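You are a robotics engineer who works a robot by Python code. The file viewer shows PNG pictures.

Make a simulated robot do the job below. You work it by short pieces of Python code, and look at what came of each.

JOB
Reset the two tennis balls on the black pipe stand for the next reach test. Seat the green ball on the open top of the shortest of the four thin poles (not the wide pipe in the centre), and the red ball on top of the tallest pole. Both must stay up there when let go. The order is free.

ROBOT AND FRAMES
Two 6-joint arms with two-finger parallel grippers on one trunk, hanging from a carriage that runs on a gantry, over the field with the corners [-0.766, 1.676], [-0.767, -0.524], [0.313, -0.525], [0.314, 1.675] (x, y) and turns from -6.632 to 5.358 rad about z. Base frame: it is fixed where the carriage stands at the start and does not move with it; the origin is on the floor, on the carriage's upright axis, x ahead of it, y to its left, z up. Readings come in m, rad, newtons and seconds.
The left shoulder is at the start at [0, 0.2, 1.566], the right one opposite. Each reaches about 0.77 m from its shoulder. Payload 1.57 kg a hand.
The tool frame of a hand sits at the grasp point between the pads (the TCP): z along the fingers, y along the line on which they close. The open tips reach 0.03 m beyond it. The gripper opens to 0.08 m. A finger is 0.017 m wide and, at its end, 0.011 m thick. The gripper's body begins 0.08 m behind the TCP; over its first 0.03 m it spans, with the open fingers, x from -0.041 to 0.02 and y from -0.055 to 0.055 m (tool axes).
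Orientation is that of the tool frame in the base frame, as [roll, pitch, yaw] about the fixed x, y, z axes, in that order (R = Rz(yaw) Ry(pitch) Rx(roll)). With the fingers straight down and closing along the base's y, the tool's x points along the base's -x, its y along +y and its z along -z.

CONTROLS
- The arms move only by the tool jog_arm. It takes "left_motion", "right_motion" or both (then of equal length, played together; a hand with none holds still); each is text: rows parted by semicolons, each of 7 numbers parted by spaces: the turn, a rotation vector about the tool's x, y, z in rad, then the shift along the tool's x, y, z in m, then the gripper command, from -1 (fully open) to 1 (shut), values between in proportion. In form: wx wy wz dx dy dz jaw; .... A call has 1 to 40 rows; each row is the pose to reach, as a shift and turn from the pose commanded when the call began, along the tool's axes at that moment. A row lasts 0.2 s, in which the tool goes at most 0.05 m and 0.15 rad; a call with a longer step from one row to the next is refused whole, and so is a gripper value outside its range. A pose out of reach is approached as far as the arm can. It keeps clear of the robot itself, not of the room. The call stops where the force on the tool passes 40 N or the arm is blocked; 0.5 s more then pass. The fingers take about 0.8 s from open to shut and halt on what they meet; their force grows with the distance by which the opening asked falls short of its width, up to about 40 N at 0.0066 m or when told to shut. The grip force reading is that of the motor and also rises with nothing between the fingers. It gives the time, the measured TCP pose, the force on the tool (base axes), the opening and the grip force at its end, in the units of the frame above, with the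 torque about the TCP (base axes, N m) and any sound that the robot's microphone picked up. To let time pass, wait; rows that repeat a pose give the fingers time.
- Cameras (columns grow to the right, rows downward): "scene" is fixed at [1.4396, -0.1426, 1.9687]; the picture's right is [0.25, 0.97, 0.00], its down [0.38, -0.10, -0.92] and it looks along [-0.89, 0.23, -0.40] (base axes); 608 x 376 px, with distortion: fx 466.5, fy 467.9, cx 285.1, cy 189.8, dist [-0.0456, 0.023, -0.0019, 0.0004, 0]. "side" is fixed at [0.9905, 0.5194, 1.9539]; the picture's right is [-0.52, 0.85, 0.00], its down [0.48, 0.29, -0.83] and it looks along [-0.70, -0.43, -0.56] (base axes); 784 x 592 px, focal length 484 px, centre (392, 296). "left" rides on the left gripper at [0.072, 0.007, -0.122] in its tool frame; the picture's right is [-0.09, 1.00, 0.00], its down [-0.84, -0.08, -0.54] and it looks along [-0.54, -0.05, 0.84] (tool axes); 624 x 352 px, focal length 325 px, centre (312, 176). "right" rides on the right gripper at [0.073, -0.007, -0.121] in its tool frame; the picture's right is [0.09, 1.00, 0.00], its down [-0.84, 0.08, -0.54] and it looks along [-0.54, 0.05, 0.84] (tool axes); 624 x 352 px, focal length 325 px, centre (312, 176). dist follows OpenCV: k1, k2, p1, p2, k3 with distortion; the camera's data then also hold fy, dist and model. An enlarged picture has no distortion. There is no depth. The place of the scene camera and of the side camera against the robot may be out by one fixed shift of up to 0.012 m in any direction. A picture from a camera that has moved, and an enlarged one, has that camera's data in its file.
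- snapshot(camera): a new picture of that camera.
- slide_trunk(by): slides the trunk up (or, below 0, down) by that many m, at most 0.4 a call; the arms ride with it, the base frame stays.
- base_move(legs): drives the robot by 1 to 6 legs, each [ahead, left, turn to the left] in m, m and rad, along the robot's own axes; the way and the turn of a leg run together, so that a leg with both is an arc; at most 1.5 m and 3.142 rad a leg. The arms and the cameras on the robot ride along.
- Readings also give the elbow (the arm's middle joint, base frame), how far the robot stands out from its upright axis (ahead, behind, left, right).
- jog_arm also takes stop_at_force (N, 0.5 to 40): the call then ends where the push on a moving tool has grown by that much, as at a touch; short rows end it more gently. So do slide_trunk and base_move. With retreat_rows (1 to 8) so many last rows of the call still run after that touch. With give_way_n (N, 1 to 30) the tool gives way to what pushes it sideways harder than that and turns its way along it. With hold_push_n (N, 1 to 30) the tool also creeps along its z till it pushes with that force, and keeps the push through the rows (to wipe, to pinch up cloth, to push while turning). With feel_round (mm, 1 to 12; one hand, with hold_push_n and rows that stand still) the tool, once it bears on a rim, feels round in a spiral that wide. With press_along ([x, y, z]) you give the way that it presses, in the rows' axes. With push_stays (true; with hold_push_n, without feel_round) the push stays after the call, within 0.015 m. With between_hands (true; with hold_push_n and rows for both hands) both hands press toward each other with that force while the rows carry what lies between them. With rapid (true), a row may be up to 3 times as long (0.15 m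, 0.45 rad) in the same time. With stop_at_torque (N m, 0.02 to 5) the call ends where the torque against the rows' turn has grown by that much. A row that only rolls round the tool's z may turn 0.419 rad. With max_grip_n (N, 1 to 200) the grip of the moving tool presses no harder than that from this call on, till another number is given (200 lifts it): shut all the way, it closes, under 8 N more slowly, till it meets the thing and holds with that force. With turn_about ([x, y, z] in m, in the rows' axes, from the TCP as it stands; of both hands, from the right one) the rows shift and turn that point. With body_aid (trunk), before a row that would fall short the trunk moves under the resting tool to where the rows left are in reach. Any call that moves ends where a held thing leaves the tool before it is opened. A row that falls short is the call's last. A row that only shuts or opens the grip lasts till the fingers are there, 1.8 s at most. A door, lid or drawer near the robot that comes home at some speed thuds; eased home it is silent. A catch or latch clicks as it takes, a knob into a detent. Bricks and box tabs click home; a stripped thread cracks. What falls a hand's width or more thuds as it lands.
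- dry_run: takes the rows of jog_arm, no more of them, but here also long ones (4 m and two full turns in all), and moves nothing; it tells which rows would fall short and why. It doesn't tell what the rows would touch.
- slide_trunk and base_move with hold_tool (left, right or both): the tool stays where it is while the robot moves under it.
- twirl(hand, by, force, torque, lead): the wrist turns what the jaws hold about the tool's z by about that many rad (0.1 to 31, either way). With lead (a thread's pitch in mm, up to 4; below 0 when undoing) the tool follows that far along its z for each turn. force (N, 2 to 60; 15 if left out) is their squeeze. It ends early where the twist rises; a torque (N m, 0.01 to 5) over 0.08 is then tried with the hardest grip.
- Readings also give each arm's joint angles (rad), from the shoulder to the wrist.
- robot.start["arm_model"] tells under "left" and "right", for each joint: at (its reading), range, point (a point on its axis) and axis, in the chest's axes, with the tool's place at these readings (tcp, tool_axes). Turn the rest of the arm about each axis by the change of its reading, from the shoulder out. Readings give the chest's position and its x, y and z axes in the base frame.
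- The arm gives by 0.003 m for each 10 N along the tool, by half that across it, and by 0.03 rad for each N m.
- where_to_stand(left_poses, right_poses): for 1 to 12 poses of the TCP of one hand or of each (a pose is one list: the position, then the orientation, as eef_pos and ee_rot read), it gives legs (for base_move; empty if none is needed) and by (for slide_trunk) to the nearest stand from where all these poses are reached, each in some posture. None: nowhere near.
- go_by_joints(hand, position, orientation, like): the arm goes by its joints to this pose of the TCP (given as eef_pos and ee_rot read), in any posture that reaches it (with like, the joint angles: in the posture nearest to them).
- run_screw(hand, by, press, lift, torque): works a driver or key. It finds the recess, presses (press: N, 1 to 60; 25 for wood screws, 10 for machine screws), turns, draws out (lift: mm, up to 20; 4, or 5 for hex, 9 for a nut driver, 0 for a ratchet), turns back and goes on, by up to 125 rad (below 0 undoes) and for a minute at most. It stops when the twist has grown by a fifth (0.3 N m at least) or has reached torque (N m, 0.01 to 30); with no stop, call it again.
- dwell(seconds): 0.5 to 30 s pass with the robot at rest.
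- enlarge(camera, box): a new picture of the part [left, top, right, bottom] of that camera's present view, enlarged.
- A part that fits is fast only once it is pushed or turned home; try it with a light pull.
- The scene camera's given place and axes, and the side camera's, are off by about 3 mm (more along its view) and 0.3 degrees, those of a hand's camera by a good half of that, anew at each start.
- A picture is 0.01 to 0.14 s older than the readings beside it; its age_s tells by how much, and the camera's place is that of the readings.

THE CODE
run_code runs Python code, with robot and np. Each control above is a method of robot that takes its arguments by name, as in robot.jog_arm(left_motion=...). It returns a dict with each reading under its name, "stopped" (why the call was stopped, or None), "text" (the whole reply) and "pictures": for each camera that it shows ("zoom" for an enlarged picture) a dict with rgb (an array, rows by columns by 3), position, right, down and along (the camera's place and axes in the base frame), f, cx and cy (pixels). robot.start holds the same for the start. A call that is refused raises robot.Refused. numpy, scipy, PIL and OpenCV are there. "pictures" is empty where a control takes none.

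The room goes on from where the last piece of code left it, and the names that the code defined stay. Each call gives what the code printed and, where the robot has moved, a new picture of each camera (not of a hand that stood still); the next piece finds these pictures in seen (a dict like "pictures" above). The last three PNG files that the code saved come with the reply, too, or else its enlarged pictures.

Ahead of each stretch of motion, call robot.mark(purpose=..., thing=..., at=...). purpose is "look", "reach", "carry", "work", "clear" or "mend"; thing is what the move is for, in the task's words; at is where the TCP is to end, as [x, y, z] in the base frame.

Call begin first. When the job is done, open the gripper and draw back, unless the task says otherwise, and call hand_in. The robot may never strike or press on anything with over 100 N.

Request:
begin()

```text
The code runs in /workdir/runs/start0.
clock: 0.0
left_eef_pos: [0.4197, 0.1995, 1.1997]
left_ee_rot: [3.139, 1.004, 3.141]
left_force: [-0.1, 0.2, -0.3]
left_moment: [0.0, 0.04, 0.02]
left_gripper_width: 0.0798
left_finger_force: 0.1
left_joint angles: [0.0, -0.108, 0.0, 2.075, 0.0, -0.96, 0.0]
left_elbow: [0.0013, 0.1973, 1.2616]
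right_eef_pos: [0.52, -0.1988, 1.2014]
right_ee_rot: [3.141, 1.001, 3.141]
right_force: [0.0, 1.0, 0.2]
right_moment: [-0.01, 0.02, -0.03]
right_gripper_width: 0.0802
right_finger_force: 0.1
right_joint angles: [0.0, 0.215, 0.0, 1.693, 0.0, -0.908, 0.0]
right_elbow: [0.0975, -0.2003, 1.2774]
trunk travel left (down, up): [-0.565, 0.071]
robot x, y, heading: [0.0004, 0.0023, -0.006]
stands out: [0.549, 0.094, 0.263, 0.263]
chest position: [-0.0, -0.0009, 1.5657]
chest axes: [[1.0, 0.0, 0.0], [0.0, 1.0, 0.0], [0.0, 0.0, 1.0]]
at 0 s; pictures: scene, right, left, side
```

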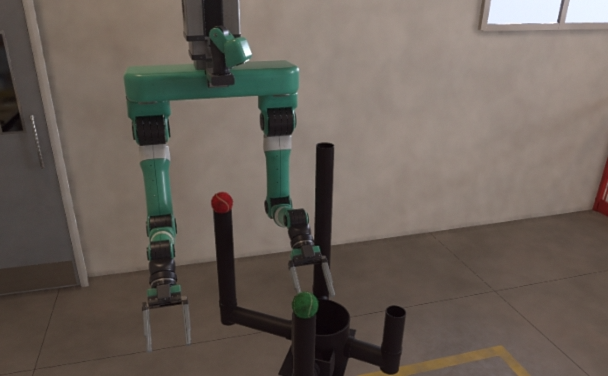

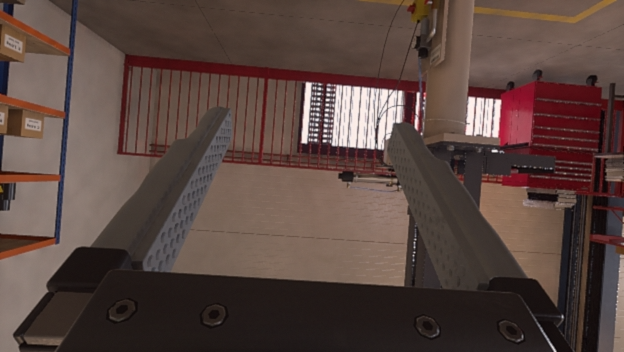

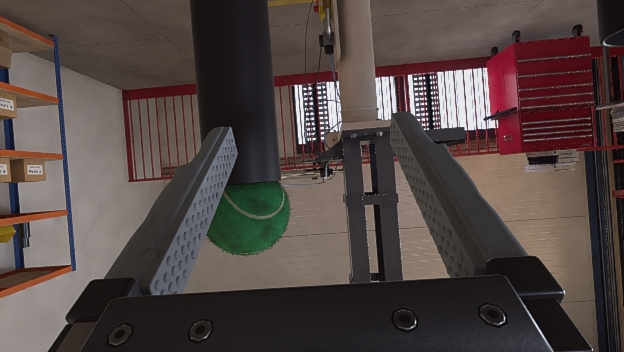

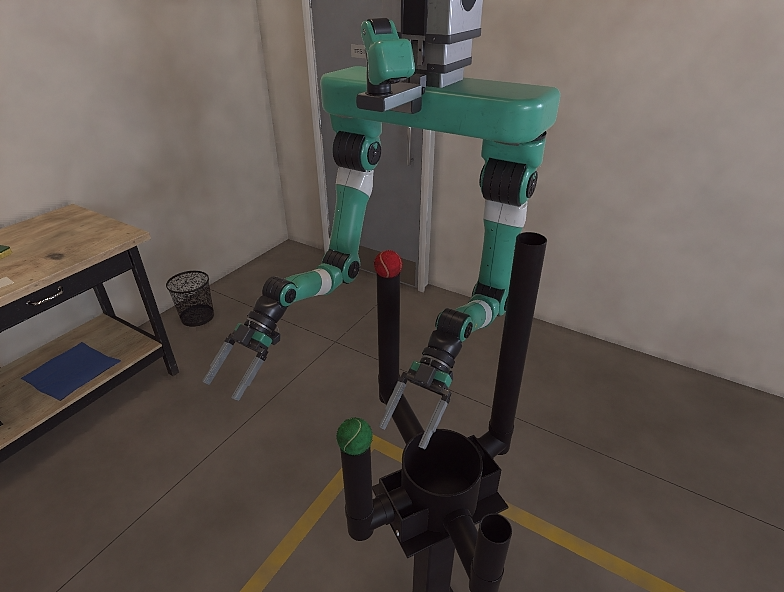

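```python
import pprint
s=robot.start
for k,v in s.items():
    if k not in('pictures',): print(k, v)
for k,p in s['pictures'].items():
    print(k,{a:(b if a!='rgb' else b.shape) for a,b in p.items()})
z1=robot.enlarge(camera='side',box=[300,200,600,592])
z2=robot.enlarge(camera='scene',box=[180,120,440,376])
print(z1['text'])
```

```text
stopped None
text clock: 0.0
left_eef_pos: [0.4197, 0.1995, 1.1997]
left_ee_rot: [3.139, 1.004, 3.141]
left_force: [-0.1, 0.2, -0.3]
left_moment: [0.0, 0.04, 0.02]
left_gripper_width: 0.0798
left_finger_force: 0.1
left_joint angles: [0.0, -0.108, 0.0, 2.075, 0.0, -0.96, 0.0]
left_elbow: [0.0013, 0.1973, 1.2616]
right_eef_pos: [0.52, -0.1988, 1.2014]
right_ee_rot: [3.141, 1.001, 3.141]
right_force: [0.0, 1.0, 0.2]
right_moment: [-0.01, 0.02, -0.03]
right_gripper_width: 0.0802
right_finger_force: 0.1
right_joint angles: [0.0, 0.215, 0.0, 1.693, 0.0, -0.908, 0.0]
right_elbow: [0.0975, -0.2003, 1.2774]
trunk travel left (down, up): [-0.565, 0.071]
robot x, y, heading: [0.0004, 0.0023, -0.006]
stands out: [0.549, 0.094, 0.263, 0.263]
chest position: [-0.0, -0.0009, 1.5657]
chest axes: [[1.0, 0.0, 0.0], [0.0, 1.0, 0.0], [0.0, 0.0, 1.0]]
clock 0.0
left_eef_pos [0.4197, 0.1995, 1.1997]
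left_ee_rot [3.139, 1.004, 3.141]
left_force [-0.1, 0.2, -0.3]
left_moment [0.0, 0.04, 0.02]
left_gripper_width 0.0798
left_finger_force 0.1
left_joint angles [0.0, -0.108, 0.0, 2.075, 0.0, -0.96, 0.0]
left_elbow [0.0013, 0.1973, 1.2616]
right_eef_pos [0.52, -0.1988, 1.2014]
right_ee_rot [3.141, 1.001, 3.141]
right_force [0.0, 1.0, 0.2]
right_moment [-0.01, 0.02, -0.03]
right_gripper_width 0.0802
right_finger_force 0.1
right_joint angles [0.0, 0.215, 0.0, 1.693, 0.0, -0.908, 0.0]
right_elbow [0.0975, -0.2003, 1.2774]
trunk travel left (down, up) [-0.565, 0.071]
robot x, y, heading [0.0004, 0.0023, -0.006]
stands out [0.549, 0.094, 0.263, 0.263]
chest position [-0.0, -0.0009, 1.5657]
chest axes [[1.0, 0.0, 0.0], [0.0, 1.0, 0.0], [0.0, 0.0, 1.0]]
arm_model {'left': {'at': [-0.00017, -0.10908, 0.0, 2.07432, -0.00052, -0.95993, -0.00035], 'range': [[-1.8675, 1.8675], [-1.15192, 2.16421], [0.0, 0.0], [0.03491, 2.56563], [-2.86234, 2.86234], [-0.95993, 2.00713], [-3.00197, 3.00197]], 'point': [[0.0, 0.1996, 0.0952], [0.0, 0.1996, 0.0], [-0.0099, 0.1996, -0.0903], [0.0003, 0.1996, -0.3047], [0.0826, 0.1996, -0.3067], [0.2302, 0.1995, -0.2452], [0.2893, 0.1995, -0.2827]], 'axis': [[0.0, 0.0, 1.0], [-0.0002, -1.0, 0.0], [0.0, 0.0, 0.0], [-0.0002, -1.0, 0.0], [-0.9232, 0.0002, -0.3844], [0.0, -1.0, -0.0006], [-0.8444, -0.0003, 0.5357]], 'slides': [False, False, False, False, False, False, False], 'tcp': [0.4201, 0.1996, -0.3657], 'tool_axes': [[-0.5357, 0.0008, -0.8444], [0.0001, 1.0, 0.0008], [0.8444, 0.0003, -0.5357]]}, 'right': {'at': [0.0, 0.21468, 0.0, 1.69279, -0.00017, -0.9074, 0.0], 'range': [[-1.8675, 1.8675], [-1.15192, 2.16421], [0.0, 0.0], [0.03491, 2.56563], [-2.86234, 2.86234], [-0.95993, 2.00713], [-3.00197, 3.00197]], 'point': [[0.0, -0.1996, 0.0952], [0.0, -0.1996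, 0.0], [0.0194, -0.1996, -0.0888], [0.0972, -0.1996, -0.2888], [0.1792, -0.1996, -0.2955], [0.3301, -0.1996, -0.2427], [0.389, -0.1996, -0.2805]], 'axis': [[0.0, 0.0, -1.0], [0.0, -1.0, 0.0], [0.0, 0.0, 0.0], [0.0, -1.0, 0.0], [0.9439, 0.0, 0.3303], [-0.0001, -1.0, 0.0001], [0.8415, -0.0001, -0.5403]], 'slides': [False, False, False, False, False, False, False], 'tcp': [0.5194, -0.1996, -0.3643], 'tool_axes': [[-0.5403, 0.0, -0.8415], [0.0001, 1.0, -0.0001], [0.8415, -0.0001, -0.5403]]}}
scene {'position': array([ 1.4396, -0.1426,  1.9687]), 'right': array([0.252 , 0.9677, 0.    ]), 'down': array([ 0.383 , -0.0997, -0.9184]), 'along': array([-0.8887,  0.2314, -0.3958]), 'f': 466.5, 'cx': 285.1, 'cy': 189.8, 'fy': 467.9, 'dist': array([-0.0456,  0.023 , -0.0019,  0.0004,  0.    ]), 'model': 'radial', 'age_s': 0.1, 'rgb': (376, 608, 3)}
right {'position': array([ 0.3769, -0.2063,  1.2057]), 'right': array([-0.0499,  0.9957, -0.0784]), 'down': array([-0.0034,  0.0783,  0.9969]), 'along': array([ 9.988e-01,  4.990e-02, -5.000e-04]), 'f': 324.6, 'cx': 312.0, 'cy': 176.0, 'age_s': 0.03, 'rgb': (352, 624, 3)}
left {'position': array([0.2778, 0.2074, 1.205 ]), 'right': array([0.0501, 0.9957, 0.0788]), 'down': array([-0.0089, -0.0784,  0.9969]), 'along': array([ 0.9987, -0.0507,  0.0049]), 'f': 324.6, 'cx': 312.0, 'cy': 176.0, 'age_s': 0.03, 'rgb': (352, 624, 3)}
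side {'position': array([0.9905, 0.5194, 1.9539]), 'right': array([-0.5235,  0.852 ,  0.    ]), 'down': array([ 0.4798,  0.2948, -0.8263]), 'along': array([-0.704 , -0.4326, -0.5632]), 'f': 484.2, 'cx': 392.0, 'cy': 296.0, 'age_s': 0.122, 'rgb': (592, 784, 3)}
1.51 times; it has an f, cx and cy of its own
at 0 s; pictures: 002_zoom.png, 003_zoom.png
```

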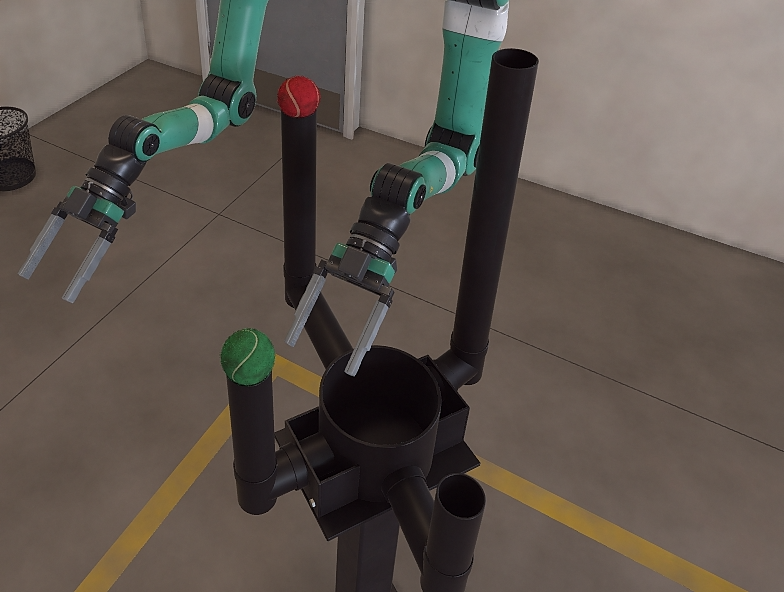

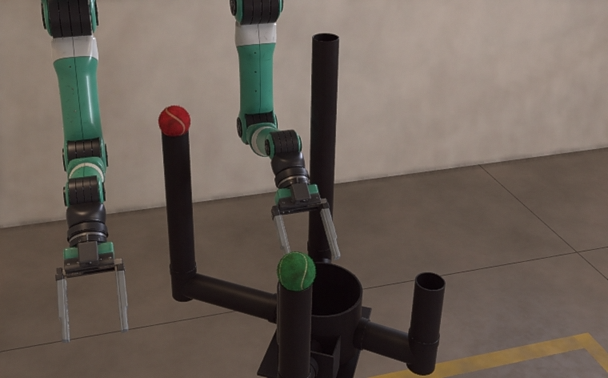

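```python
from PIL import Image, ImageDraw
import cv2
Z={}
def zoom(cam,u,v,h=None):
    W,H={'side':(784,592),'scene':(608,376),'left':(624,352),'right':(624,352)}[cam]
    if h is None: h=H/12
    w=h*W/H
    r=robot.enlarge(camera=cam,box=[int(u-w),int(v-h),int(u+w),int(v+h)])
    return r['pictures']['zoom']
pts={'side':{'red':(388,264),'green':(354,436),'tall':(531,240),'short':(495,529)},'scene':{'red':(222,203),'green':(305,305),'tall':(325,146),'short':(395,312)}}
for cam in pts:
    ims=[]
    for n,(u,v) in pts[cam].items():
        Z[cam,n]=p=zoom(cam,u,v)
        print(cam,n,p['f'],p['cx'],p['cy'],p['rgb'].shape,p.get('fy'))
        ims.append(p['rgb'])
    im=np.vstack([np.hstack(ims[:2]),np.hstack(ims[2:])])
    im=(255*(im/255.)**0.6).astype(np.uint8)
    Image.fromarray(im).save(f'm_{cam}.png')
```

```text
side red 2895.3 418.9 490.3 (592, 784, 3) None
side green 2895.3 622.2 -538.2 (592, 784, 3) None
side tall 2895.3 -436.2 633.9 (592, 784, 3) None
side short 2895.3 -220.9 -1094.3 (592, 784, 3) None
scene red 2796.2 686.5 112.3 (378, 608, 3) None
scene green 2769.3 187.9 -493.7 (378, 608, 3) None
scene tall 2796.2 67.3 453.7 (378, 608, 3) None
scene short 2739.1 -343.5 -529.9 (378, 608, 3) None
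at 0 s; pictures: m_side.png, m_scene.png
```

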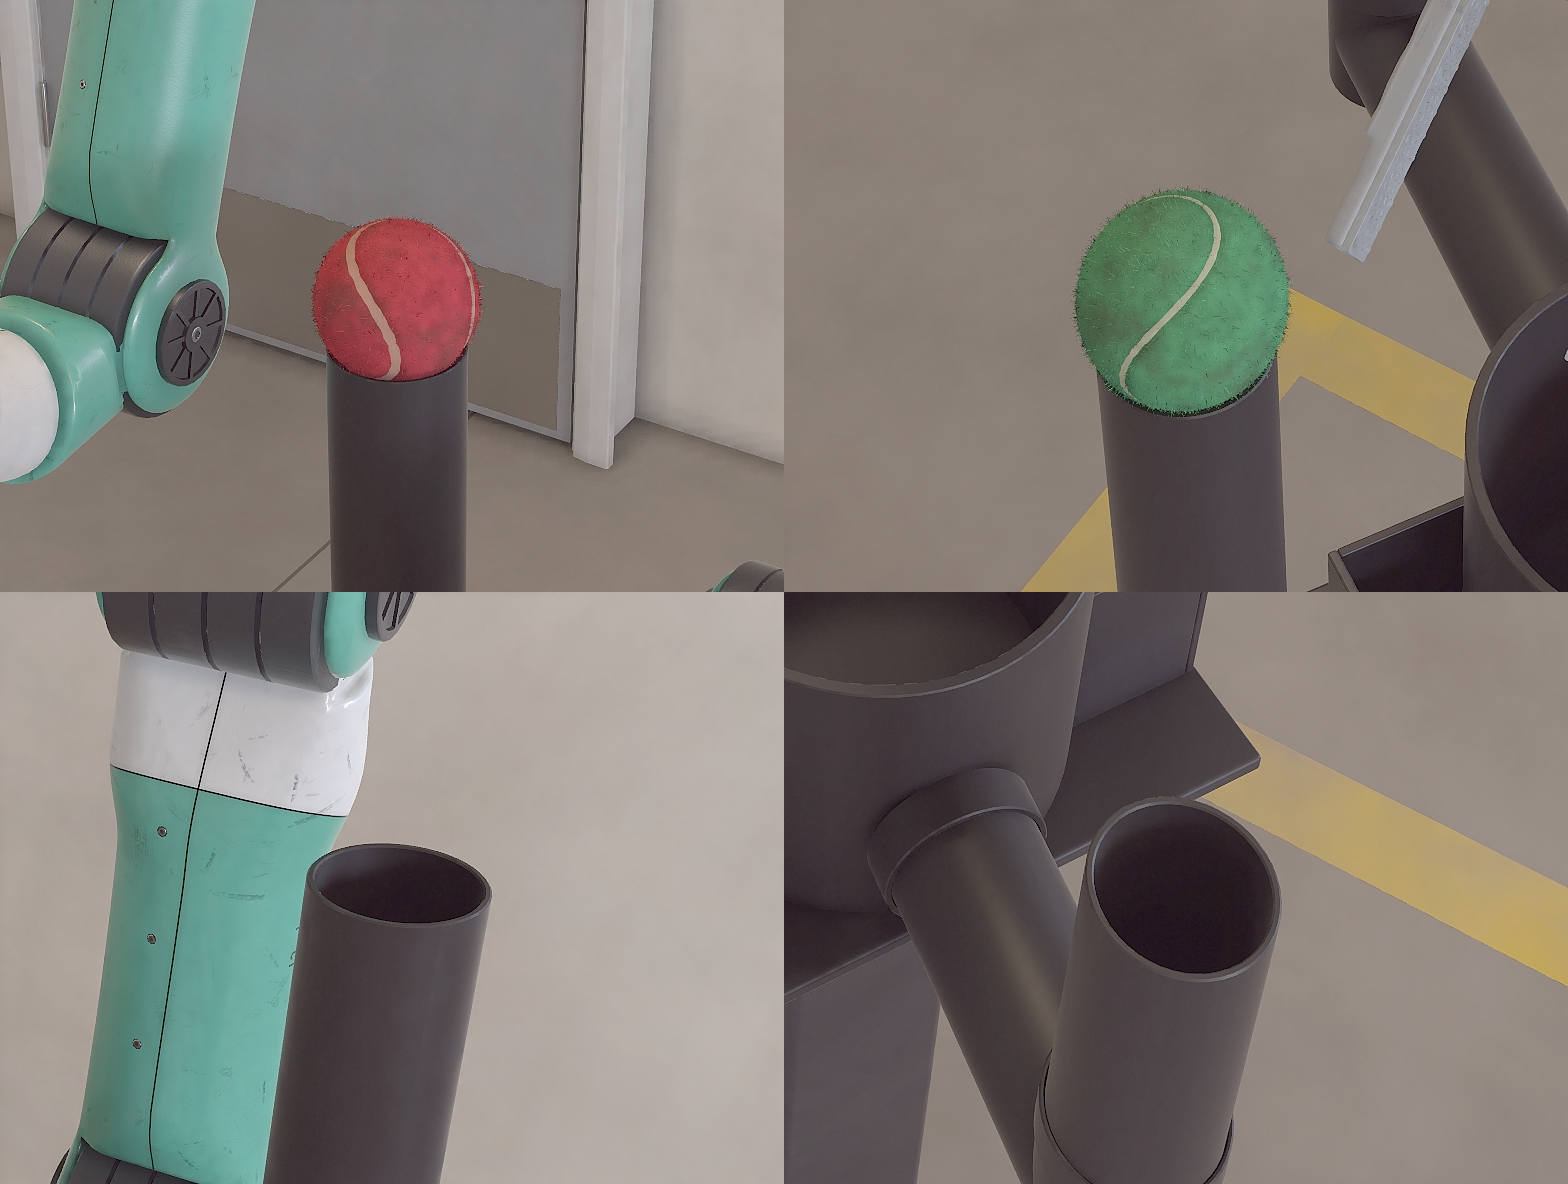

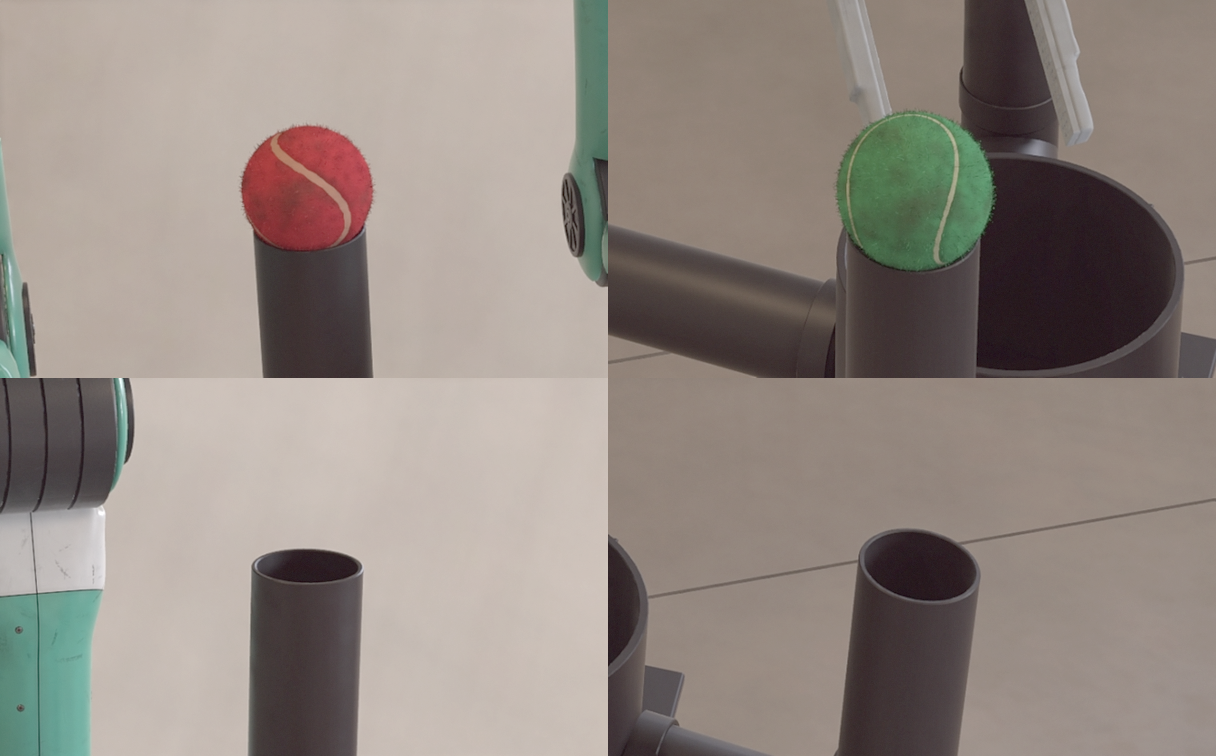

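```python
from scipy.spatial.transform import Rotation as Rot
def ray(p,u,v):
    d=p['along']+p['right']*(u-p['cx'])/p['f']+p['down']*(v-p['cy'])/p.get('fy',p['f'])
    return np.array(p['position']),d/np.linalg.norm(d)
def proj(p,X):
    d=np.array(X)-p['position']
    z=d@p['along']
    return np.stack([p['cx']+p['f']*(d@p['right'])/z,p['cy']+p.get('fy',p['f'])*(d@p['down'])/z],-1)
def tri(rays):
    A=np.zeros((3,3));b=np.zeros(3)
    for o,d in rays:
        M=np.eye(3)-np.outer(d,d);A+=M;b+=M@o
    X=np.linalg.solve(A,b)
    return X,[np.linalg.norm(np.cross(X-o,d)) for o,d in rays]
obs={'red':((397,300,84),(307,190,66)),'green':((1183-784,300,108),(916-608,191,79)),'tall':((399,886-592,93),(307,567-378,56)),'short':((1183-784,889-592,97),(919.5-608,566-378,61))}
P={}
for n,(a,b) in obs.items():
    X,e=tri([ray(Z['side',n],*a[:2]),ray(Z['scene',n],*b[:2])])
    P[n]=X
    print(n,X.round(4),np.round(e,4),[ round(o[2]/Z[c,n]['f']*((X-Z[c,n]['position'])@Z[c,n]['along']),4) for c,o in(('side',a),('scene',b))])
pl=s['pictures']['left']
print(proj(pl,P['green']))
def Rm(rpy): return Rot.from_euler('xyz',rpy).as_matrix()
ims={}
for cam in('side','scene'):
    l=[]
    for h in('left','right'):
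        T=np.array(s[h+'_eef_pos']);R=Rm(s[h+'_ee_rot'])
        u,v=proj(s['pictures'][cam],T)
        p=zoom(cam,u,min(v,344) if cam=='scene' else v);Z[cam,h]=p
        im=Image.fromarray((255*(p['rgb']/255.)**0.7).astype(np.uint8));d=ImageDraw.Draw(im)
        for sy in(-1,1):
            for x in(-.0085,.0085):
                for y in(.04,.051):
                    q=proj(p,T+R@[x,sy*y,.03]);d.ellipse([q[0]-1.5,q[1]-1.5,q[0]+1.5,q[1]+1.5],fill='red')
            print(cam,h,proj(p,T+R@[0,sy*.0455,.03]))
        l.append(np.array(im))
    Image.fromarray(np.hstack(l)).save(f'f_{cam}.png')
p=robot.enlarge(camera='left',box=[160,150,337,270])['pictures']['zoom'];Z['left','green']=p
Image.fromarray((255*(p['rgb']/255.)**0.7).astype(np.uint8)).save('lg.png');print(p['f'],p['cx'],p['cy'],proj(p,P['green']))
```

```text
red [ 0.1536 -0.005   1.3733] [0.0014 0.0014] [np.float64(0.0332), np.float64(0.0333)]
green [0.5207 0.1498 1.2368] [0.0008 0.0008] [np.float64(0.0334), np.float64(0.0335)]
tall [0.1584 0.3171 1.5295] [0.0011 0.0011] [np.float64(0.0293), np.float64(0.0284)]
short [0.4924 0.4266 1.1392] [0.0013 0.0013] [np.float64(0.0285), np.float64(0.029)]
[255.58214613 221.06433127]
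side left [240.93245475 326.22945539]
side left [477.64400613 441.91430346]
side right [264.75416734 324.82642944]
side right [438.49919597 419.69741402]
scene left [226.44183656 265.18506425]
scene left [415.17627048 234.00385543]
scene right [203.50472688 276.64206005]
scene right [436.05950737 235.66104453]
952.0 498.3 76.3 [332.83543783 208.4664922 ]
at 0 s; pictures: f_side.png, f_scene.png, lg.png
```

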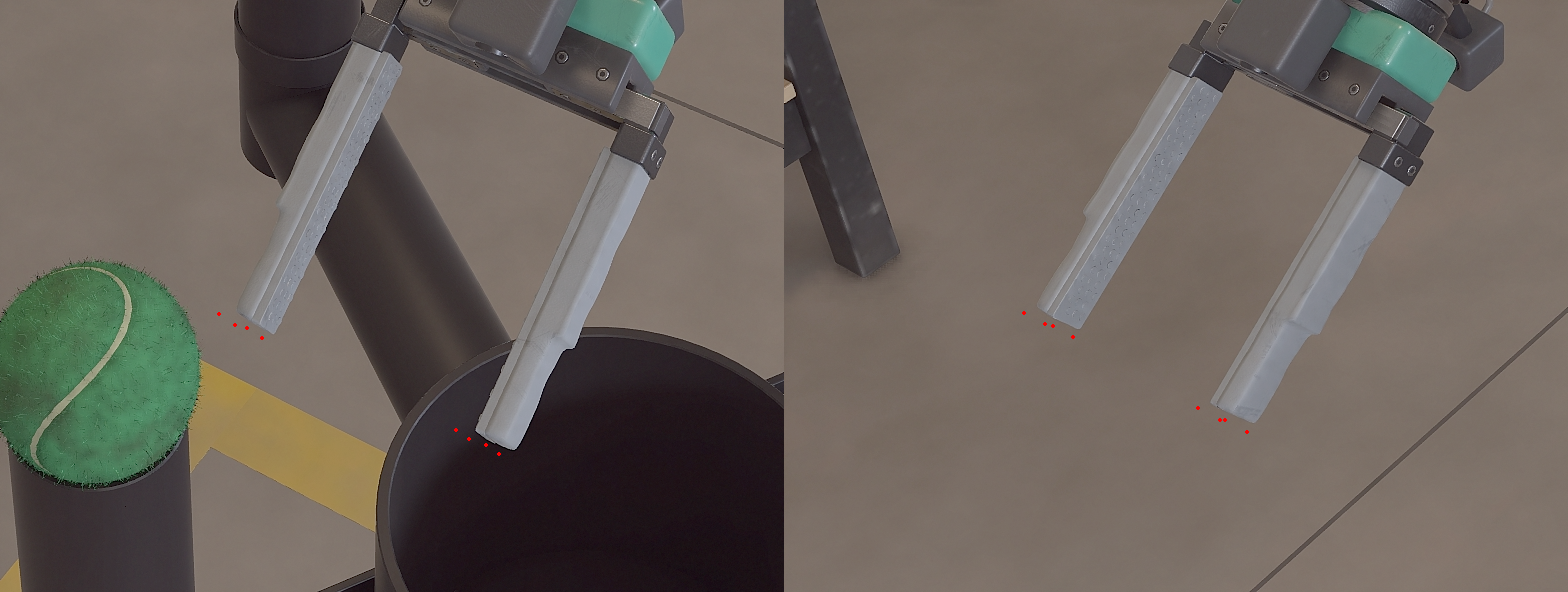

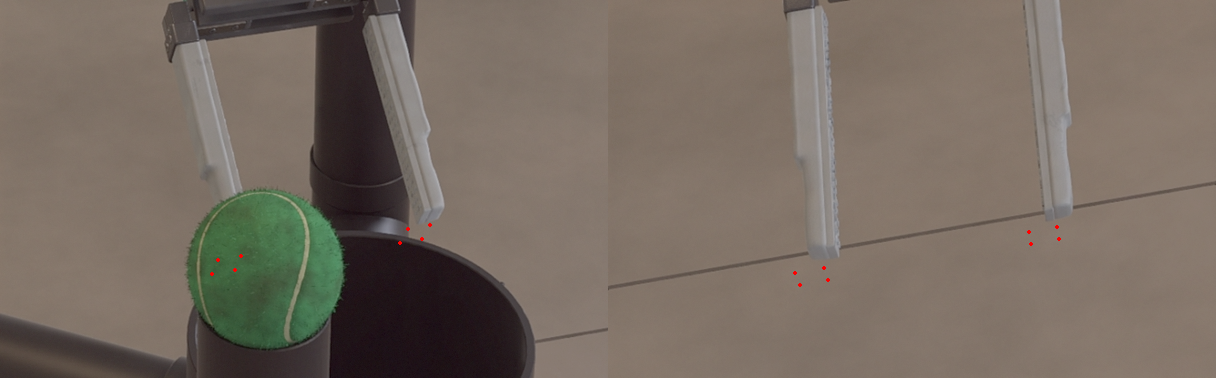

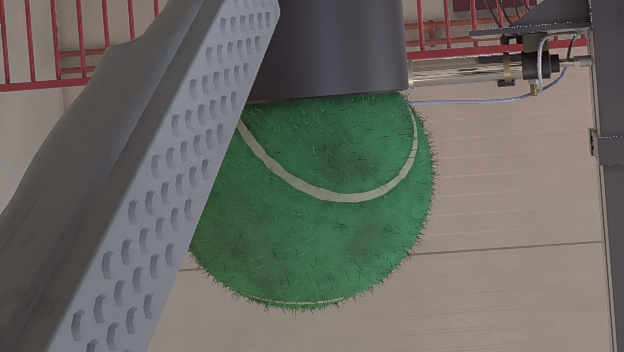

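```python
fo=[('left',1,(496,440),(430,215)),('right',-1,(275,320),(216,253)),('right',1,(450,413),(450,212))]
for h,sy,a,b in fo:
    T=np.array(s[h+'_eef_pos']);R=Rm(s[h+'_ee_rot'])
    X,e=tri([ray(Z['side',h],*a),ray(Z['scene',h],*b)])
    print(h,sy,(T+R@[0,sy*.0455,.03]-X).round(4),np.round(e,4))
from scipy.optimize import least_squares
def fit_sphere(p,uv,r=0.0333):
    D=np.array([ray(p,*q)[1] for q in uv])
    n,*_=np.linalg.lstsq(D,np.ones(len(D)),rcond=None)
    c=1/np.linalg.norm(n);a=n*c
    return p['position']+a*r/np.sqrt(1-c*c),a
X,a=fit_sphere(Z['left','green'],[(192,255),(230,290),(296,309),(360,296),(410,252),(433,185),(425,130),(408,98)])
print(X,X-P['green'])
# other stand parts
for n,a,b in [('hub',(442,462),(326,317)),('tall_base',(499,440),(321,292)),('red_base',(390,395),(229,315)),('short_base',(485,585),(390,362))]:
    X,e=tri([ray(s['pictures']['side'],*a),ray(s['pictures']['scene'],*b)]);print(n,X.round(3),np.round(e,3))
```

```text
left 1 [-0.0014 -0.0071 -0.009 ] [0.0012 0.0012]
right -1 [ 0.0013 -0.0065 -0.0072] [0.0018 0.0018]
right 1 [ 0.0009 -0.007  -0.0082] [0.0013 0.0013]
[0.52122516 0.14306424 1.22829485] [ 0.00051552 -0.00670895 -0.0085545 ]
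hub [0.366 0.263 1.062] [0.001 0.001]
tall_base [0.169 0.325 0.99 ] [0.013 0.013]
red_base [ 0.156 -0.     0.952] [0.007 0.007]
short_base [0.495 0.428 0.957] [0.007 0.007]
at 0 s; pictures: none, as the robot has not moved
```

```python
shift=np.array([0,-0.007,-0.0085])
C={k:v+shift for k,v in P.items()};C['hub']=np.array([.366,.263,1.062])+shift
print(C)
AM=s['arm_model']
def fk(q,chest,hand='left',yaw=0):
    m=AM[hand];R=np.eye(3);t=np.zeros(3);pts=[]
    for i in range(7):
        a=np.array(m['axis'][i]);p=np.array(m['point'][i]);pts.append(R@p+t)
        if np.linalg.norm(a)<.5: continue
        Ri=Rot.from_rotvec(a/np.linalg.norm(a)*(q[i]-m['at'][i])).as_matrix()
        t=t+R@(p-Ri@p);R=R@Ri
    Rz=Rm([0,0,yaw])
    T=Rz@(R@m['tcp']+t)+chest
    return T,Rz@R@np.array(m['tool_axes']).T,np.array(pts)@Rz.T+chest
print(fk(s['left_joint angles'],np.array(s['chest position']))[:2],Rm(s['left_ee_rot']))
def ori(yaw,down): return Rm([np.pi,np.pi/2-np.radians(down),np.pi+np.radians(yaw)])
idx=[0,1,3,4,5,6]
def ik(T,R,chest,q0,hand='left'):
    def f(x):
        q=np.zeros(7);q[idx]=x;t,r,_=fk(q,chest,hand)
        return np.r_[t-T,.2*Rot.from_matrix(r@R.T).as_rotvec()]
    r=least_squares(f,np.array(q0)[idx]);q=np.zeros(7);q[idx]=r.x
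    return q,np.linalg.norm(r.fun)
poles={'red':(C['red'][:2],C['red'][2]+.02,.033),'green':(C['green'][:2],C['green'][2]-.021,.029),'tall':(C['tall'][:2],C['tall'][2],.029),'short':(C['short'][:2],C['short'][2],.029),'hub':(C['hub'][:2],C['hub'][2],.092)}
def dcyl(X,c):
    dr=np.linalg.norm(X[:2]-c[0])-c[2];dz=X[2]-c[1]
    return np.hypot(max(dr,0),max(dz,0))+min(max(dr,dz),0)
def spheres(q,chest,hand='left'):
    T,R,p=fk(q,chest,hand);S=[]
    for n,a,b,r in[('upper',p[1],p[3],.05),('elbow',p[3],p[4],.045),('fore',p[4],p[5],.035),('wrist',p[5],p[6],.045)]:
        S+=[(n,a+(b-a)*t,r) for t in np.linspace(0,1,8)]
    S+=[('body',T+R@[-.01,y,-.1],.035) for y in(-.03,0,.03)]+[('cam',T+R@[.075,0,-.135],.032)]
    return S
def clear(q,chest,hand='left'):
    S=spheres(q,chest,hand)
    return {k:min((round(float(dcyl(X,c)-r),3),n) for n,X,r in S) for k,c in poles.items()}
q0=np.array(s['left_joint angles']);ch0=np.array([0,0,1.5657])
print(clear(q0,ch0))
G=C['short']+[0,0,.021]
for ch in([0,0,1.566],[0,0,1.63],[0,-.057,1.566],[0,-.057,1.63]):
    for yaw,dn in[(45,20),(50,20),(55,15),(55,20),(60,10),(60,20)]:
        q,e=ik(G,ori(yaw,dn),np.array(ch),q0);print(ch,yaw,dn,q.round(2),round(e,4),clear(q,np.array(ch)))
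# overlay for arm size check
for cam,box in(('side',[380,200,600,460]),('scene',[220,130,380,310])):
    p=robot.enlarge(camera=cam,box=box)['pictures']['zoom'];im=Image.fromarray((255*(p['rgb']/255.)**0.7).astype(np.uint8));d=ImageDraw.Draw(im)
    for n,X,r in spheres(q0,ch0):
        u,v=proj(p,X-shift);rr=r*p['f']/((X-p['position'])@p['along']);d.ellipse([u-rr,v-rr,u+rr,v+rr],outline='yellow')
    im.save(f'o_{cam}.png')
```

```text
{'red': array([ 0.15362405, -0.01201342,  1.36484007]), 'green': array([0.52070963, 0.14277318, 1.22834936]), 'tall': array([0.15844715, 0.3100542 , 1.52100455]), 'short': array([0.49244661, 0.41964843, 1.13071694]), 'hub': array([0.366 , 0.256 , 1.0535])}
(array([0.42052736, 0.19867562, 1.20072611]), array([[-5.34272273e-01, -5.76640605e-05,  8.45304098e-01],
       [ 6.06091171e-05,  1.00000032e+00,  1.75853347e-05],
       [-8.45304457e-01,  2.42604250e-05, -5.34272329e-01]])) [[-5.36932014e-01 -1.59457417e-03  8.43624010e-01]
 [ 3.18214723e-04  9.99997760e-01  2.09267428e-03]
 [-8.43625457e-01  1.39207740e-03 -5.36930304e-01]]
{'red': (0.144, 'fore'), 'green': (0.127, 'body'), 'tall': (0.047, 'fore'), 'short': (0.216, 'body'), 'hub': (0.126, 'cam')}
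[0, 0, 1.566] 45 20 [ 0.2   0.29  0.    1.18 -1.1  -0.62  1.24] 0.0 {'red': (0.155, 'upper'), 'green': (0.14, 'body'), 'tall': (0.002, 'elbow'), 'short': (0.054, 'body'), 'hub': (0.042, 'cam')}
[0, 0, 1.566] 50 20 [ 0.16  0.34  0.    1.11 -1.18 -0.72  1.36] 0.0 {'red': (0.151, 'upper'), 'green': (0.126, 'wrist'), 'tall': (0.01, 'elbow'), 'short': (0.054, 'body'), 'hub': (0.042, 'cam')}
[0, 0, 1.566] 55 15 [ 0.11  0.41  0.    0.91 -1.45 -0.82  1.68] 0.0 {'red': (0.145, 'upper'), 'green': (0.108, 'wrist'), 'tall': (0.015, 'upper'), 'short': (0.051, 'body'), 'hub': (0.029, 'cam')}
[0, 0, 1.566] 55 20 [ 0.13  0.4   0.    1.01 -1.24 -0.83  1.47] 0.0 {'red': (0.146, 'upper'), 'green': (0.109, 'wrist'), 'tall': (0.014, 'upper'), 'short': (0.054, 'body'), 'hub': (0.042, 'cam')}
[0, 0, 1.566] 60 10 [ 0.07  0.55  0.    0.56 -1.68 -0.96  2.01] 0.0 {'red': (0.14, 'upper'), 'green': (0.089, 'wrist'), 'tall': (0.02, 'upper'), 'short': (0.048, 'body'), 'hub': (0.016, 'cam')}
[0, 0, 1.566] 60 20 [ 0.1   0.46  0.    0.9  -1.29 -0.92  1.57] 0.0 {'red': (0.142, 'upper'), 'green': (0.091, 'wrist'), 'tall': (0.016, 'upper'), 'short': (0.054, 'body'), 'hub': (0.042, 'cam')}
[0, 0, 1.63] 45 20 [ 0.2   0.44  0.    0.63 -1.71 -0.55  1.96] 0.0 {'red': (0.158, 'upper'), 'green': (0.14, 'body'), 'tall': (-0.001, 'upper'), 'short': (0.054, 'body'), 'hub': (0.042, 'cam')}
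[0, 0, 1.63] 50 20 [ 0.16  0.54  0.    0.43 -1.76 -0.67  2.09] 0.0 {'red': (0.158, 'upper'), 'green': (0.126, 'wrist'), 'tall': (0.005, 'upper'), 'short': (0.054, 'body'), 'hub': (0.042, 'cam')}
[0, 0, 1.63] 55 15 [ 0.13  0.62  0.    0.25 -1.86 -0.8   2.28] 0.0134 {'red': (0.158, 'upper'), 'green': (0.119, 'wrist'), 'tall': (0.01, 'upper'), 'short': (0.061, 'body'), 'hub': (0.041, 'cam')}
[0, 0, 1.63] 55 20 [ 0.13  0.64  0.    0.25 -1.75 -0.77  2.19] 0.0051 {'red': (0.16, 'upper'), 'green': (0.114, 'wrist'), 'tall': (0.01, 'upper'), 'short': (0.058, 'body'), 'hub': (0.047, 'cam')}
[0, 0, 1.63] 60 10 [ 0.1   0.61  0.    0.25 -1.85 -0.89  2.3 ] 0.0294 {'red': (0.153, 'upper'), 'green': (0.115, 'wrist'), 'tall': (0.015, 'upper'), 'short': (0.069, 'body'), 'hub': (0.043, 'cam')}
[0, 0, 1.63] 60 20 [ 0.11  0.66  0.    0.25 -1.65 -0.82  2.14] 0.0125 {'red': (0.158, 'upper'), 'green': (0.105, 'wrist'), 'tall': (0.014, 'upper'), 'short': (0.063, 'body'), 'hub': (0.053, 'cam')}
[0, -0.057, 1.566] 45 20 [ 0.36  0.36  0.    1.07 -1.06 -0.47  1.16] 0.0 {'red': (0.116, 'upper'), 'green': (0.14, 'body'), 'tall': (0.028, 'elbow'), 'short': (0.054, 'body'), 'hub': (0.042, 'cam')}
[0, -0.057, 1.566] 50 20 [ 0.31  0.4   0.    1.01 -1.17 -0.57  1.32] 0.0 {'red': (0.111, 'upper'), 'green': (0.126, 'wrist'), 'tall': (0.037, 'elbow'), 'short': (0.054, 'body'), 'hub': (0.042, 'cam')}
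[0, -0.057, 1.566] 55 15 [ 0.26  0.47  0.    0.81 -1.52 -0.67  1.72] 0.0 {'red': (0.107, 'upper'), 'green': (0.108, 'wrist'), 'tall': (0.045, 'upper'), 'short': (0.051, 'body'), 'hub': (0.029, 'cam')}
[0, -0.057, 1.566] 55 20 [ 0.27  0.45  0.    0.92 -1.26 -0.68  1.45] 0.0 {'red': (0.108, 'upper'), 'green': (0.109, 'wrist'), 'tall': (0.045, 'elbow'), 'short': (0.054, 'body'), 'hub': (0.042, 'cam')}
[0, -0.057, 1.566] 60 10 [ 0.22  0.67  0.    0.3  -1.88 -0.86  2.21] 0.0 {'red': (0.107, 'upper'), 'green': (0.089, 'wrist'), 'tall': (0.05, 'upper'), 'short': (0.048, 'body'), 'hub': (0.016, 'cam')}
[0, -0.057, 1.566] 60 20 [ 0.24  0.52  0.    0.81 -1.32 -0.78  1.57] 0.0 {'red': (0.104, 'upper'), 'green': (0.091, 'wrist'), 'tall': (0.047, 'upper'), 'short': (0.054, 'body'), 'hub': (0.042, 'cam')}
[0, -0.057, 1.63] 45 20 [ 0.36  0.63  0.    0.25 -2.19 -0.5   2.41] 0.0008 {'red': (0.141, 'upper'), 'green': (0.141, 'body'), 'tall': (0.023, 'upper'), 'short': (0.055, 'body'), 'hub': (0.043, 'cam')}
[0, -0.057, 1.63] 50 20 [ 0.32  0.64  0.    0.25 -2.   -0.56  2.28] 0.0057 {'red': (0.136, 'upper'), 'green': (0.13, 'wrist'), 'tall': (0.031, 'upper'), 'short': (0.059, 'body'), 'hub': (0.047, 'cam')}
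[0, -0.057, 1.63] 55 15 [ 0.28  0.64  0.    0.25  1.16  0.67 -0.83] 0.0196 {'red': (0.13, 'upper'), 'green': (0.123, 'wrist'), 'tall': (0.038, 'upper'), 'short': (0.067, 'body'), 'hub': (0.047, 'cam')}
[0, -0.057, 1.63] 55 20 [ 0.29  0.66  0.    0.25 -1.86 -0.63  2.2 ] 0.0116 {'red': (0.133, 'upper'), 'green': (0.119, 'wrist'), 'tall': (0.038, 'upper'), 'short': (0.064, 'body'), 'hub': (0.053, 'cam')}
[0, -0.057, 1.63] 60 10 [ 0.25  0.63  0.    0.25  1.19  0.76 -0.82] 0.0346 {'red': (0.125, 'upper'), 'green': (0.117, 'wrist'), 'tall': (0.044, 'upper'), 'short': (0.075, 'body'), 'hub': (0.049, 'cam')}
[0, -0.057, 1.63] 60 20 [ 0.26  0.68  0.    0.25 -1.74 -0.69  2.14] 0.0183 {'red': (0.131, 'upper'), 'green': (0.11, 'wrist'), 'tall': (0.043, 'upper'), 'short': (0.069, 'body'), 'hub': (0.058, 'cam')}
at 0 s; pictures: o_side.png, o_scene.png
```

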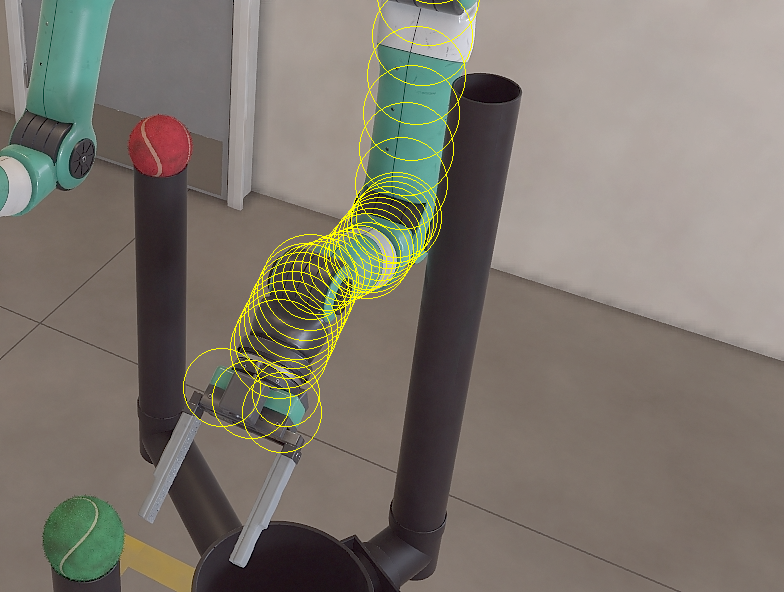

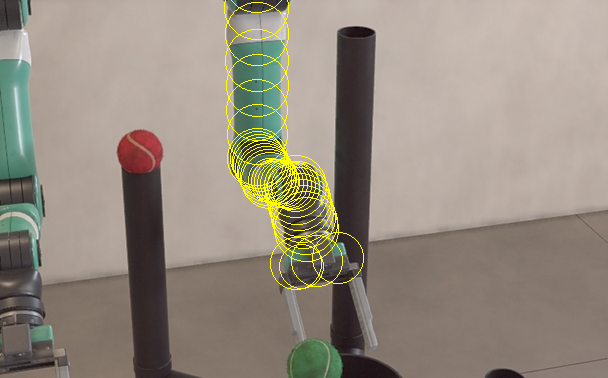

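```python
ch=np.array([0,-.075,1.566])
for dn in(15,20,25):
    for back in(0,.07):
        R=ori(2,dn);q,e=ik(C['green']-back*R[:,2],R,ch,q0);print('g',dn,back,q.round(2),round(e,4),clear(q,ch))
    q,e=ik(C['green']+[0,0,.04],R,ch,q0);print(' lift',q.round(2))
q,e=ik(G,ori(50,20),ch,q0);print('short',q.round(2),clear(q,ch))
TT=C['tall']+[0,0,.021]
for bx in(-.45,-.5,-.53):
  for cz in(1.566,1.63):
    ch=np.array([bx,-.05,cz])
    for n,X,yaw,dn in[('red',C['red'],-13,10),('redpre',C['red']-.09*ori(-13,10)[:,2],-13,10),('tall',TT,14,0),('tallup',TT+[0,0,.045],14,0)]:
        q,e=ik(X,ori(yaw,dn),ch,q0);print(bx,cz,n,q.round(2),round(e,4))
```

```text
g 15 0 [ 0.03  0.11  0.    1.68  0.   -0.48 -0.  ] 0.0 {'red': (0.064, 'elbow'), 'green': (0.051, 'body'), 'tall': (0.107, 'elbow'), 'short': (0.231, 'body'), 'hub': (0.108, 'cam')}
g 15 0.07 [ 0.04 -0.1   0.    2.    0.   -0.59 -0.  ] 0.0 {'red': (0.074, 'fore'), 'green': (0.117, 'body'), 'tall': (0.116, 'fore'), 'short': (0.263, 'body'), 'hub': (0.13, 'cam')}
 lift [ 0.03  0.13  0.    1.82  0.   -0.64 -0.  ]
g 20 0 [ 0.03  0.14  0.    1.72  0.   -0.64 -0.  ] 0.0 {'red': (0.064, 'elbow'), 'green': (0.054, 'body'), 'tall': (0.106, 'elbow'), 'short': (0.234, 'body'), 'hub': (0.121, 'cam')}
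g 20 0.07 [ 0.04 -0.06  0.    2.06  0.   -0.78 -0.  ] 0.0 {'red': (0.073, 'elbow'), 'green': (0.12, 'body'), 'tall': (0.116, 'fore'), 'short': (0.268, 'body'), 'hub': (0.148, 'cam')}
 lift [ 0.03  0.17  0.    1.85  0.   -0.8  -0.  ]
g 25 0 [ 0.03  0.17  0.    1.75  0.   -0.79 -0.  ] 0.0 {'red': (0.064, 'elbow'), 'green': (0.057, 'body'), 'tall': (0.106, 'elbow'), 'short': (0.237, 'body'), 'hub': (0.134, 'cam')}
g 25 0.07 [ 0.03  0.    0.    2.1   0.   -0.97 -0.  ] 0.0 {'red': (0.068, 'elbow'), 'green': (0.123, 'body'), 'tall': (0.112, 'elbow'), 'short': (0.273, 'body'), 'hub': (0.166, 'cam')}
 lift [ 0.03  0.21  0.    1.87  0.   -0.95 -0.  ]
short [ 0.36  0.43  0.    0.96 -1.18 -0.52  1.32] {'red': (0.099, 'upper'), 'green': (0.126, 'wrist'), 'tall': (0.044, 'elbow'), 'short': (0.054, 'body'), 'hub': (0.042, 'cam')}
-0.45 1.566 red [-0.28  0.53  0.    1.54 -0.08 -0.67  0.08] 0.0
-0.45 1.566 redpre [-0.3   0.29  0.    2.02 -0.09 -0.92  0.06] 0.0
-0.45 1.566 tall [ 0.27  0.78  0.    1.72  0.03 -0.93 -0.02] 0.0
-0.45 1.566 tallup [ 0.27  0.89  0.    1.72  0.02 -1.04 -0.01] 0.0
-0.45 1.63 red [-0.28  0.47  0.    1.36 -0.12 -0.44  0.12] 0.0
-0.45 1.63 redpre [-0.3   0.2   0.    1.86 -0.11 -0.66  0.1 ] 0.0
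-0.45 1.63 tall [ 0.27  0.64  0.    1.67  0.03 -0.74 -0.02] 0.0
-0.45 1.63 tallup [ 0.27  0.74  0.    1.71  0.03 -0.88 -0.02] 0.0
-0.5 1.566 red [-0.25  0.69  0.    1.23 -0.05 -0.53  0.04] 0.0
-0.5 1.566 redpre [-0.26  0.43  0.    1.79 -0.04 -0.82  0.03] 0.0
-0.5 1.566 tall [ 0.24  0.9   0.    1.42 -0.01 -0.76  0.01] 0.0
-0.5 1.566 tallup [ 0.24  1.    0.    1.42 -0.01 -0.86  0.01] 0.0
-0.5 1.63 red [-0.25  0.67  0.    1.   -0.08 -0.28  0.08] 0.0
-0.5 1.63 redpre [-0.26  0.35  0.    1.63 -0.05 -0.59  0.05] 0.0
-0.5 1.63 tall [ 0.24  0.79  0.    1.37 -0.01 -0.58  0.01] 0.0
-0.5 1.63 tallup [ 0.24  0.87  0.    1.41 -0.01 -0.71  0.01] 0.0
-0.53 1.566 red [-0.23  0.82  0.    0.98 -0.02 -0.4   0.02] 0.0
-0.53 1.566 redpre [-0.24  0.51  0.    1.64 -0.01 -0.76  0.01] 0.0
-0.53 1.566 tall [ 0.22  1.    0.    1.21 -0.04 -0.63  0.03] 0.0
-0.53 1.566 tallup [ 0.22  1.09  0.    1.21 -0.03 -0.73  0.03] 0.0
-0.53 1.63 red [-0.23  0.85  0.    0.65 -0.07 -0.1   0.07] 0.0
-0.53 1.63 redpre [-0.24  0.44  0.    1.48 -0.02 -0.52  0.02] 0.0
-0.53 1.63 tall [ 0.22  0.89  0.    1.14 -0.05 -0.47  0.04] 0.0
-0.53 1.63 tallup [ 0.22  0.96  0.    1.19 -0.04 -0.59  0.03] 0.0
at 0 s; pictures: none, as the robot has not moved
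```

```python
from scipy.spatial.transform import Slerp
from scipy.interpolate import PchipInterpolator
last=s
def pose(r=None):
    r=r or last
    return np.array(r['left_eef_pos']),Rm(r['left_ee_rot'])
def rows(path,jaw,base=None):
    T0,R0=base or pose()
    if np.isscalar(jaw): jaw=[jaw]*len(path)
    return '; '.join(' '.join(f'{x:.5f}' for x in np.r_[Rot.from_matrix(R0.T@R).as_rotvec(),R0.T@(T-T0),j]) for (T,R),j in zip(path,jaw))
def ease(n): 
    t=np.arange(1,n+1)/n;return t*t*(3-2*t)
def line(T1,R1,n):
    T0,R0=pose();sl=Slerp([0,1],Rot.from_matrix([R0,R1]))
    return [(T0+(T1-T0)*t,sl(t).as_matrix()) for t in ease(n)]
def check(path,ch=None):
    ch=np.array(last['chest position']) if ch is None else ch;q=last['left_joint angles']
    for T,R in path:
        q,e=ik(T,R,ch,q);print(T.round(3),q.round(2),round(e,4),{k:v[0] for k,v in clear(q,ch).items()})
robot.mark(purpose='reach',thing='green ball',at=C['green'].round(4).tolist())
last=robot.base_move(legs=[[0,-.075,0]]);print(last['text'])
Rg=ori(2,20)
path=line(C['green']-.05*Rg[:,2],Rg,6);check(path)
print(robot.dry_run(left_motion=rows(path,-1))['text'])
if last['stopped'] is None and abs(last['chest position'][1]+.075)<.015:
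    last=robot.jog_arm(left_motion=rows(path,-1));print(last['text'])
```

```text
clock: 1.3
left_eef_pos: [0.4203, 0.1249, 1.2013]
left_ee_rot: [3.139, 1.004, 3.141]
left_force: [0.3, -0.1, -0.8]
left_moment: [0.01, 0.02, 0.01]
left_gripper_width: 0.0798
left_finger_force: 0.0
left_joint angles: [0.0, -0.108, 0.0, 2.075, 0.0, -0.96, 0.0]
left_elbow: [-0.0007, 0.125, 1.2622]
right_eef_pos: [0.5194, -0.2735, 1.2018]
right_ee_rot: [3.141, 1.001, 3.141]
right_force: [-0.3, -0.3, 0.4]
right_moment: [0.03, 0.02, 0.0]
right_gripper_width: 0.0802
right_finger_force: 0.2
right_joint angles: [0.0, 0.215, 0.0, 1.693, 0.0, -0.908, 0.0]
right_elbow: [0.0969, -0.2721, 1.2763]
trunk travel left (down, up): [-0.565, 0.071]
robot x, y, heading: [0.0, -0.0792, 0.0]
stands out: [0.549, 0.094, 0.263, 0.263]
chest position: [-0.0008, -0.0731, 1.565]
chest axes: [[1.0, 0.0, 0.0], [0.0, 1.0, 0.0001], [0.0, -0.0001, 1.0]]
[0.424 0.126 1.205] [-0.01 -0.1   0.    2.07 -0.01 -0.96  0.01] 0.0 {'red': 0.07, 'green': 0.124, 'tall': 0.121, 'short': 0.27, 'hub': 0.141}
[0.434 0.129 1.213] [ 0.   -0.08  0.    2.06 -0.01 -0.92  0.01] 0.0 {'red': 0.071, 'green': 0.119, 'tall': 0.119, 'short': 0.267, 'hub': 0.14}
[0.447 0.133 1.223] [ 0.01 -0.05  0.    2.03 -0.01 -0.86  0.01] 0.0 {'red': 0.072, 'green': 0.113, 'tall': 0.118, 'short': 0.264, 'hub': 0.139}
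[0.46  0.137 1.234] [ 0.02 -0.03  0.    2.   -0.01 -0.81  0.01] 0.0 {'red': 0.07, 'green': 0.107, 'tall': 0.115, 'short': 0.261, 'hub': 0.139}
[0.47  0.14  1.242] [ 0.03 -0.01  0.    1.98 -0.01 -0.76  0.01] 0.0 {'red': 0.069, 'green': 0.102, 'tall': 0.112, 'short': 0.258, 'hub': 0.139}
[0.474 0.141 1.245] [ 0.03  0.    0.    1.97 -0.01 -0.75  0.01] 0.0 {'red': 0.069, 'green': 0.101, 'tall': 0.111, 'short': 0.257, 'hub': 0.14}
every row is in reach
clock: 3.0
left_eef_pos: [0.4735, 0.1422, 1.2453]
left_ee_rot: [3.135, 1.223, -3.109]
left_force: [0.0, -0.3, -0.1]
left_moment: [-0.01, 0.0, 0.0]
left_gripper_width: 0.0798
left_finger_force: 0.0
left_joint angles: [0.026, -0.005, 0.0, 1.967, -0.016, -0.74, 0.012]
left_elbow: [0.0306, 0.1285, 1.264]
right_eef_pos: [0.5194, -0.274, 1.2018]
right_ee_rot: [3.141, 1.001, 3.141]
right_force: [0.2, -0.5, 0.2]
right_moment: [0.06, -0.03, 0.03]
right_gripper_width: 0.0802
right_finger_force: 0.0
right_joint angles: [0.0, 0.215, 0.0, 1.693, 0.0, -0.908, 0.0]
right_elbow: [0.0969, -0.2721, 1.2763]
left joints allow a turn about the tool's z of: [2.967, -2.967]
trunk travel left (down, up): [-0.565, 0.071]
robot x, y, heading: [0.0, -0.0796, 0.0]
stands out: [0.549, 0.094, 0.269, 0.263]
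chest position: [-0.0008, -0.0736, 1.565]
chest axes: [[1.0, 0.0, 0.0], [0.0, 1.0, 0.0], [0.0, 0.0, 1.0]]
at 3 s; pictures: scene, right, left, side
```

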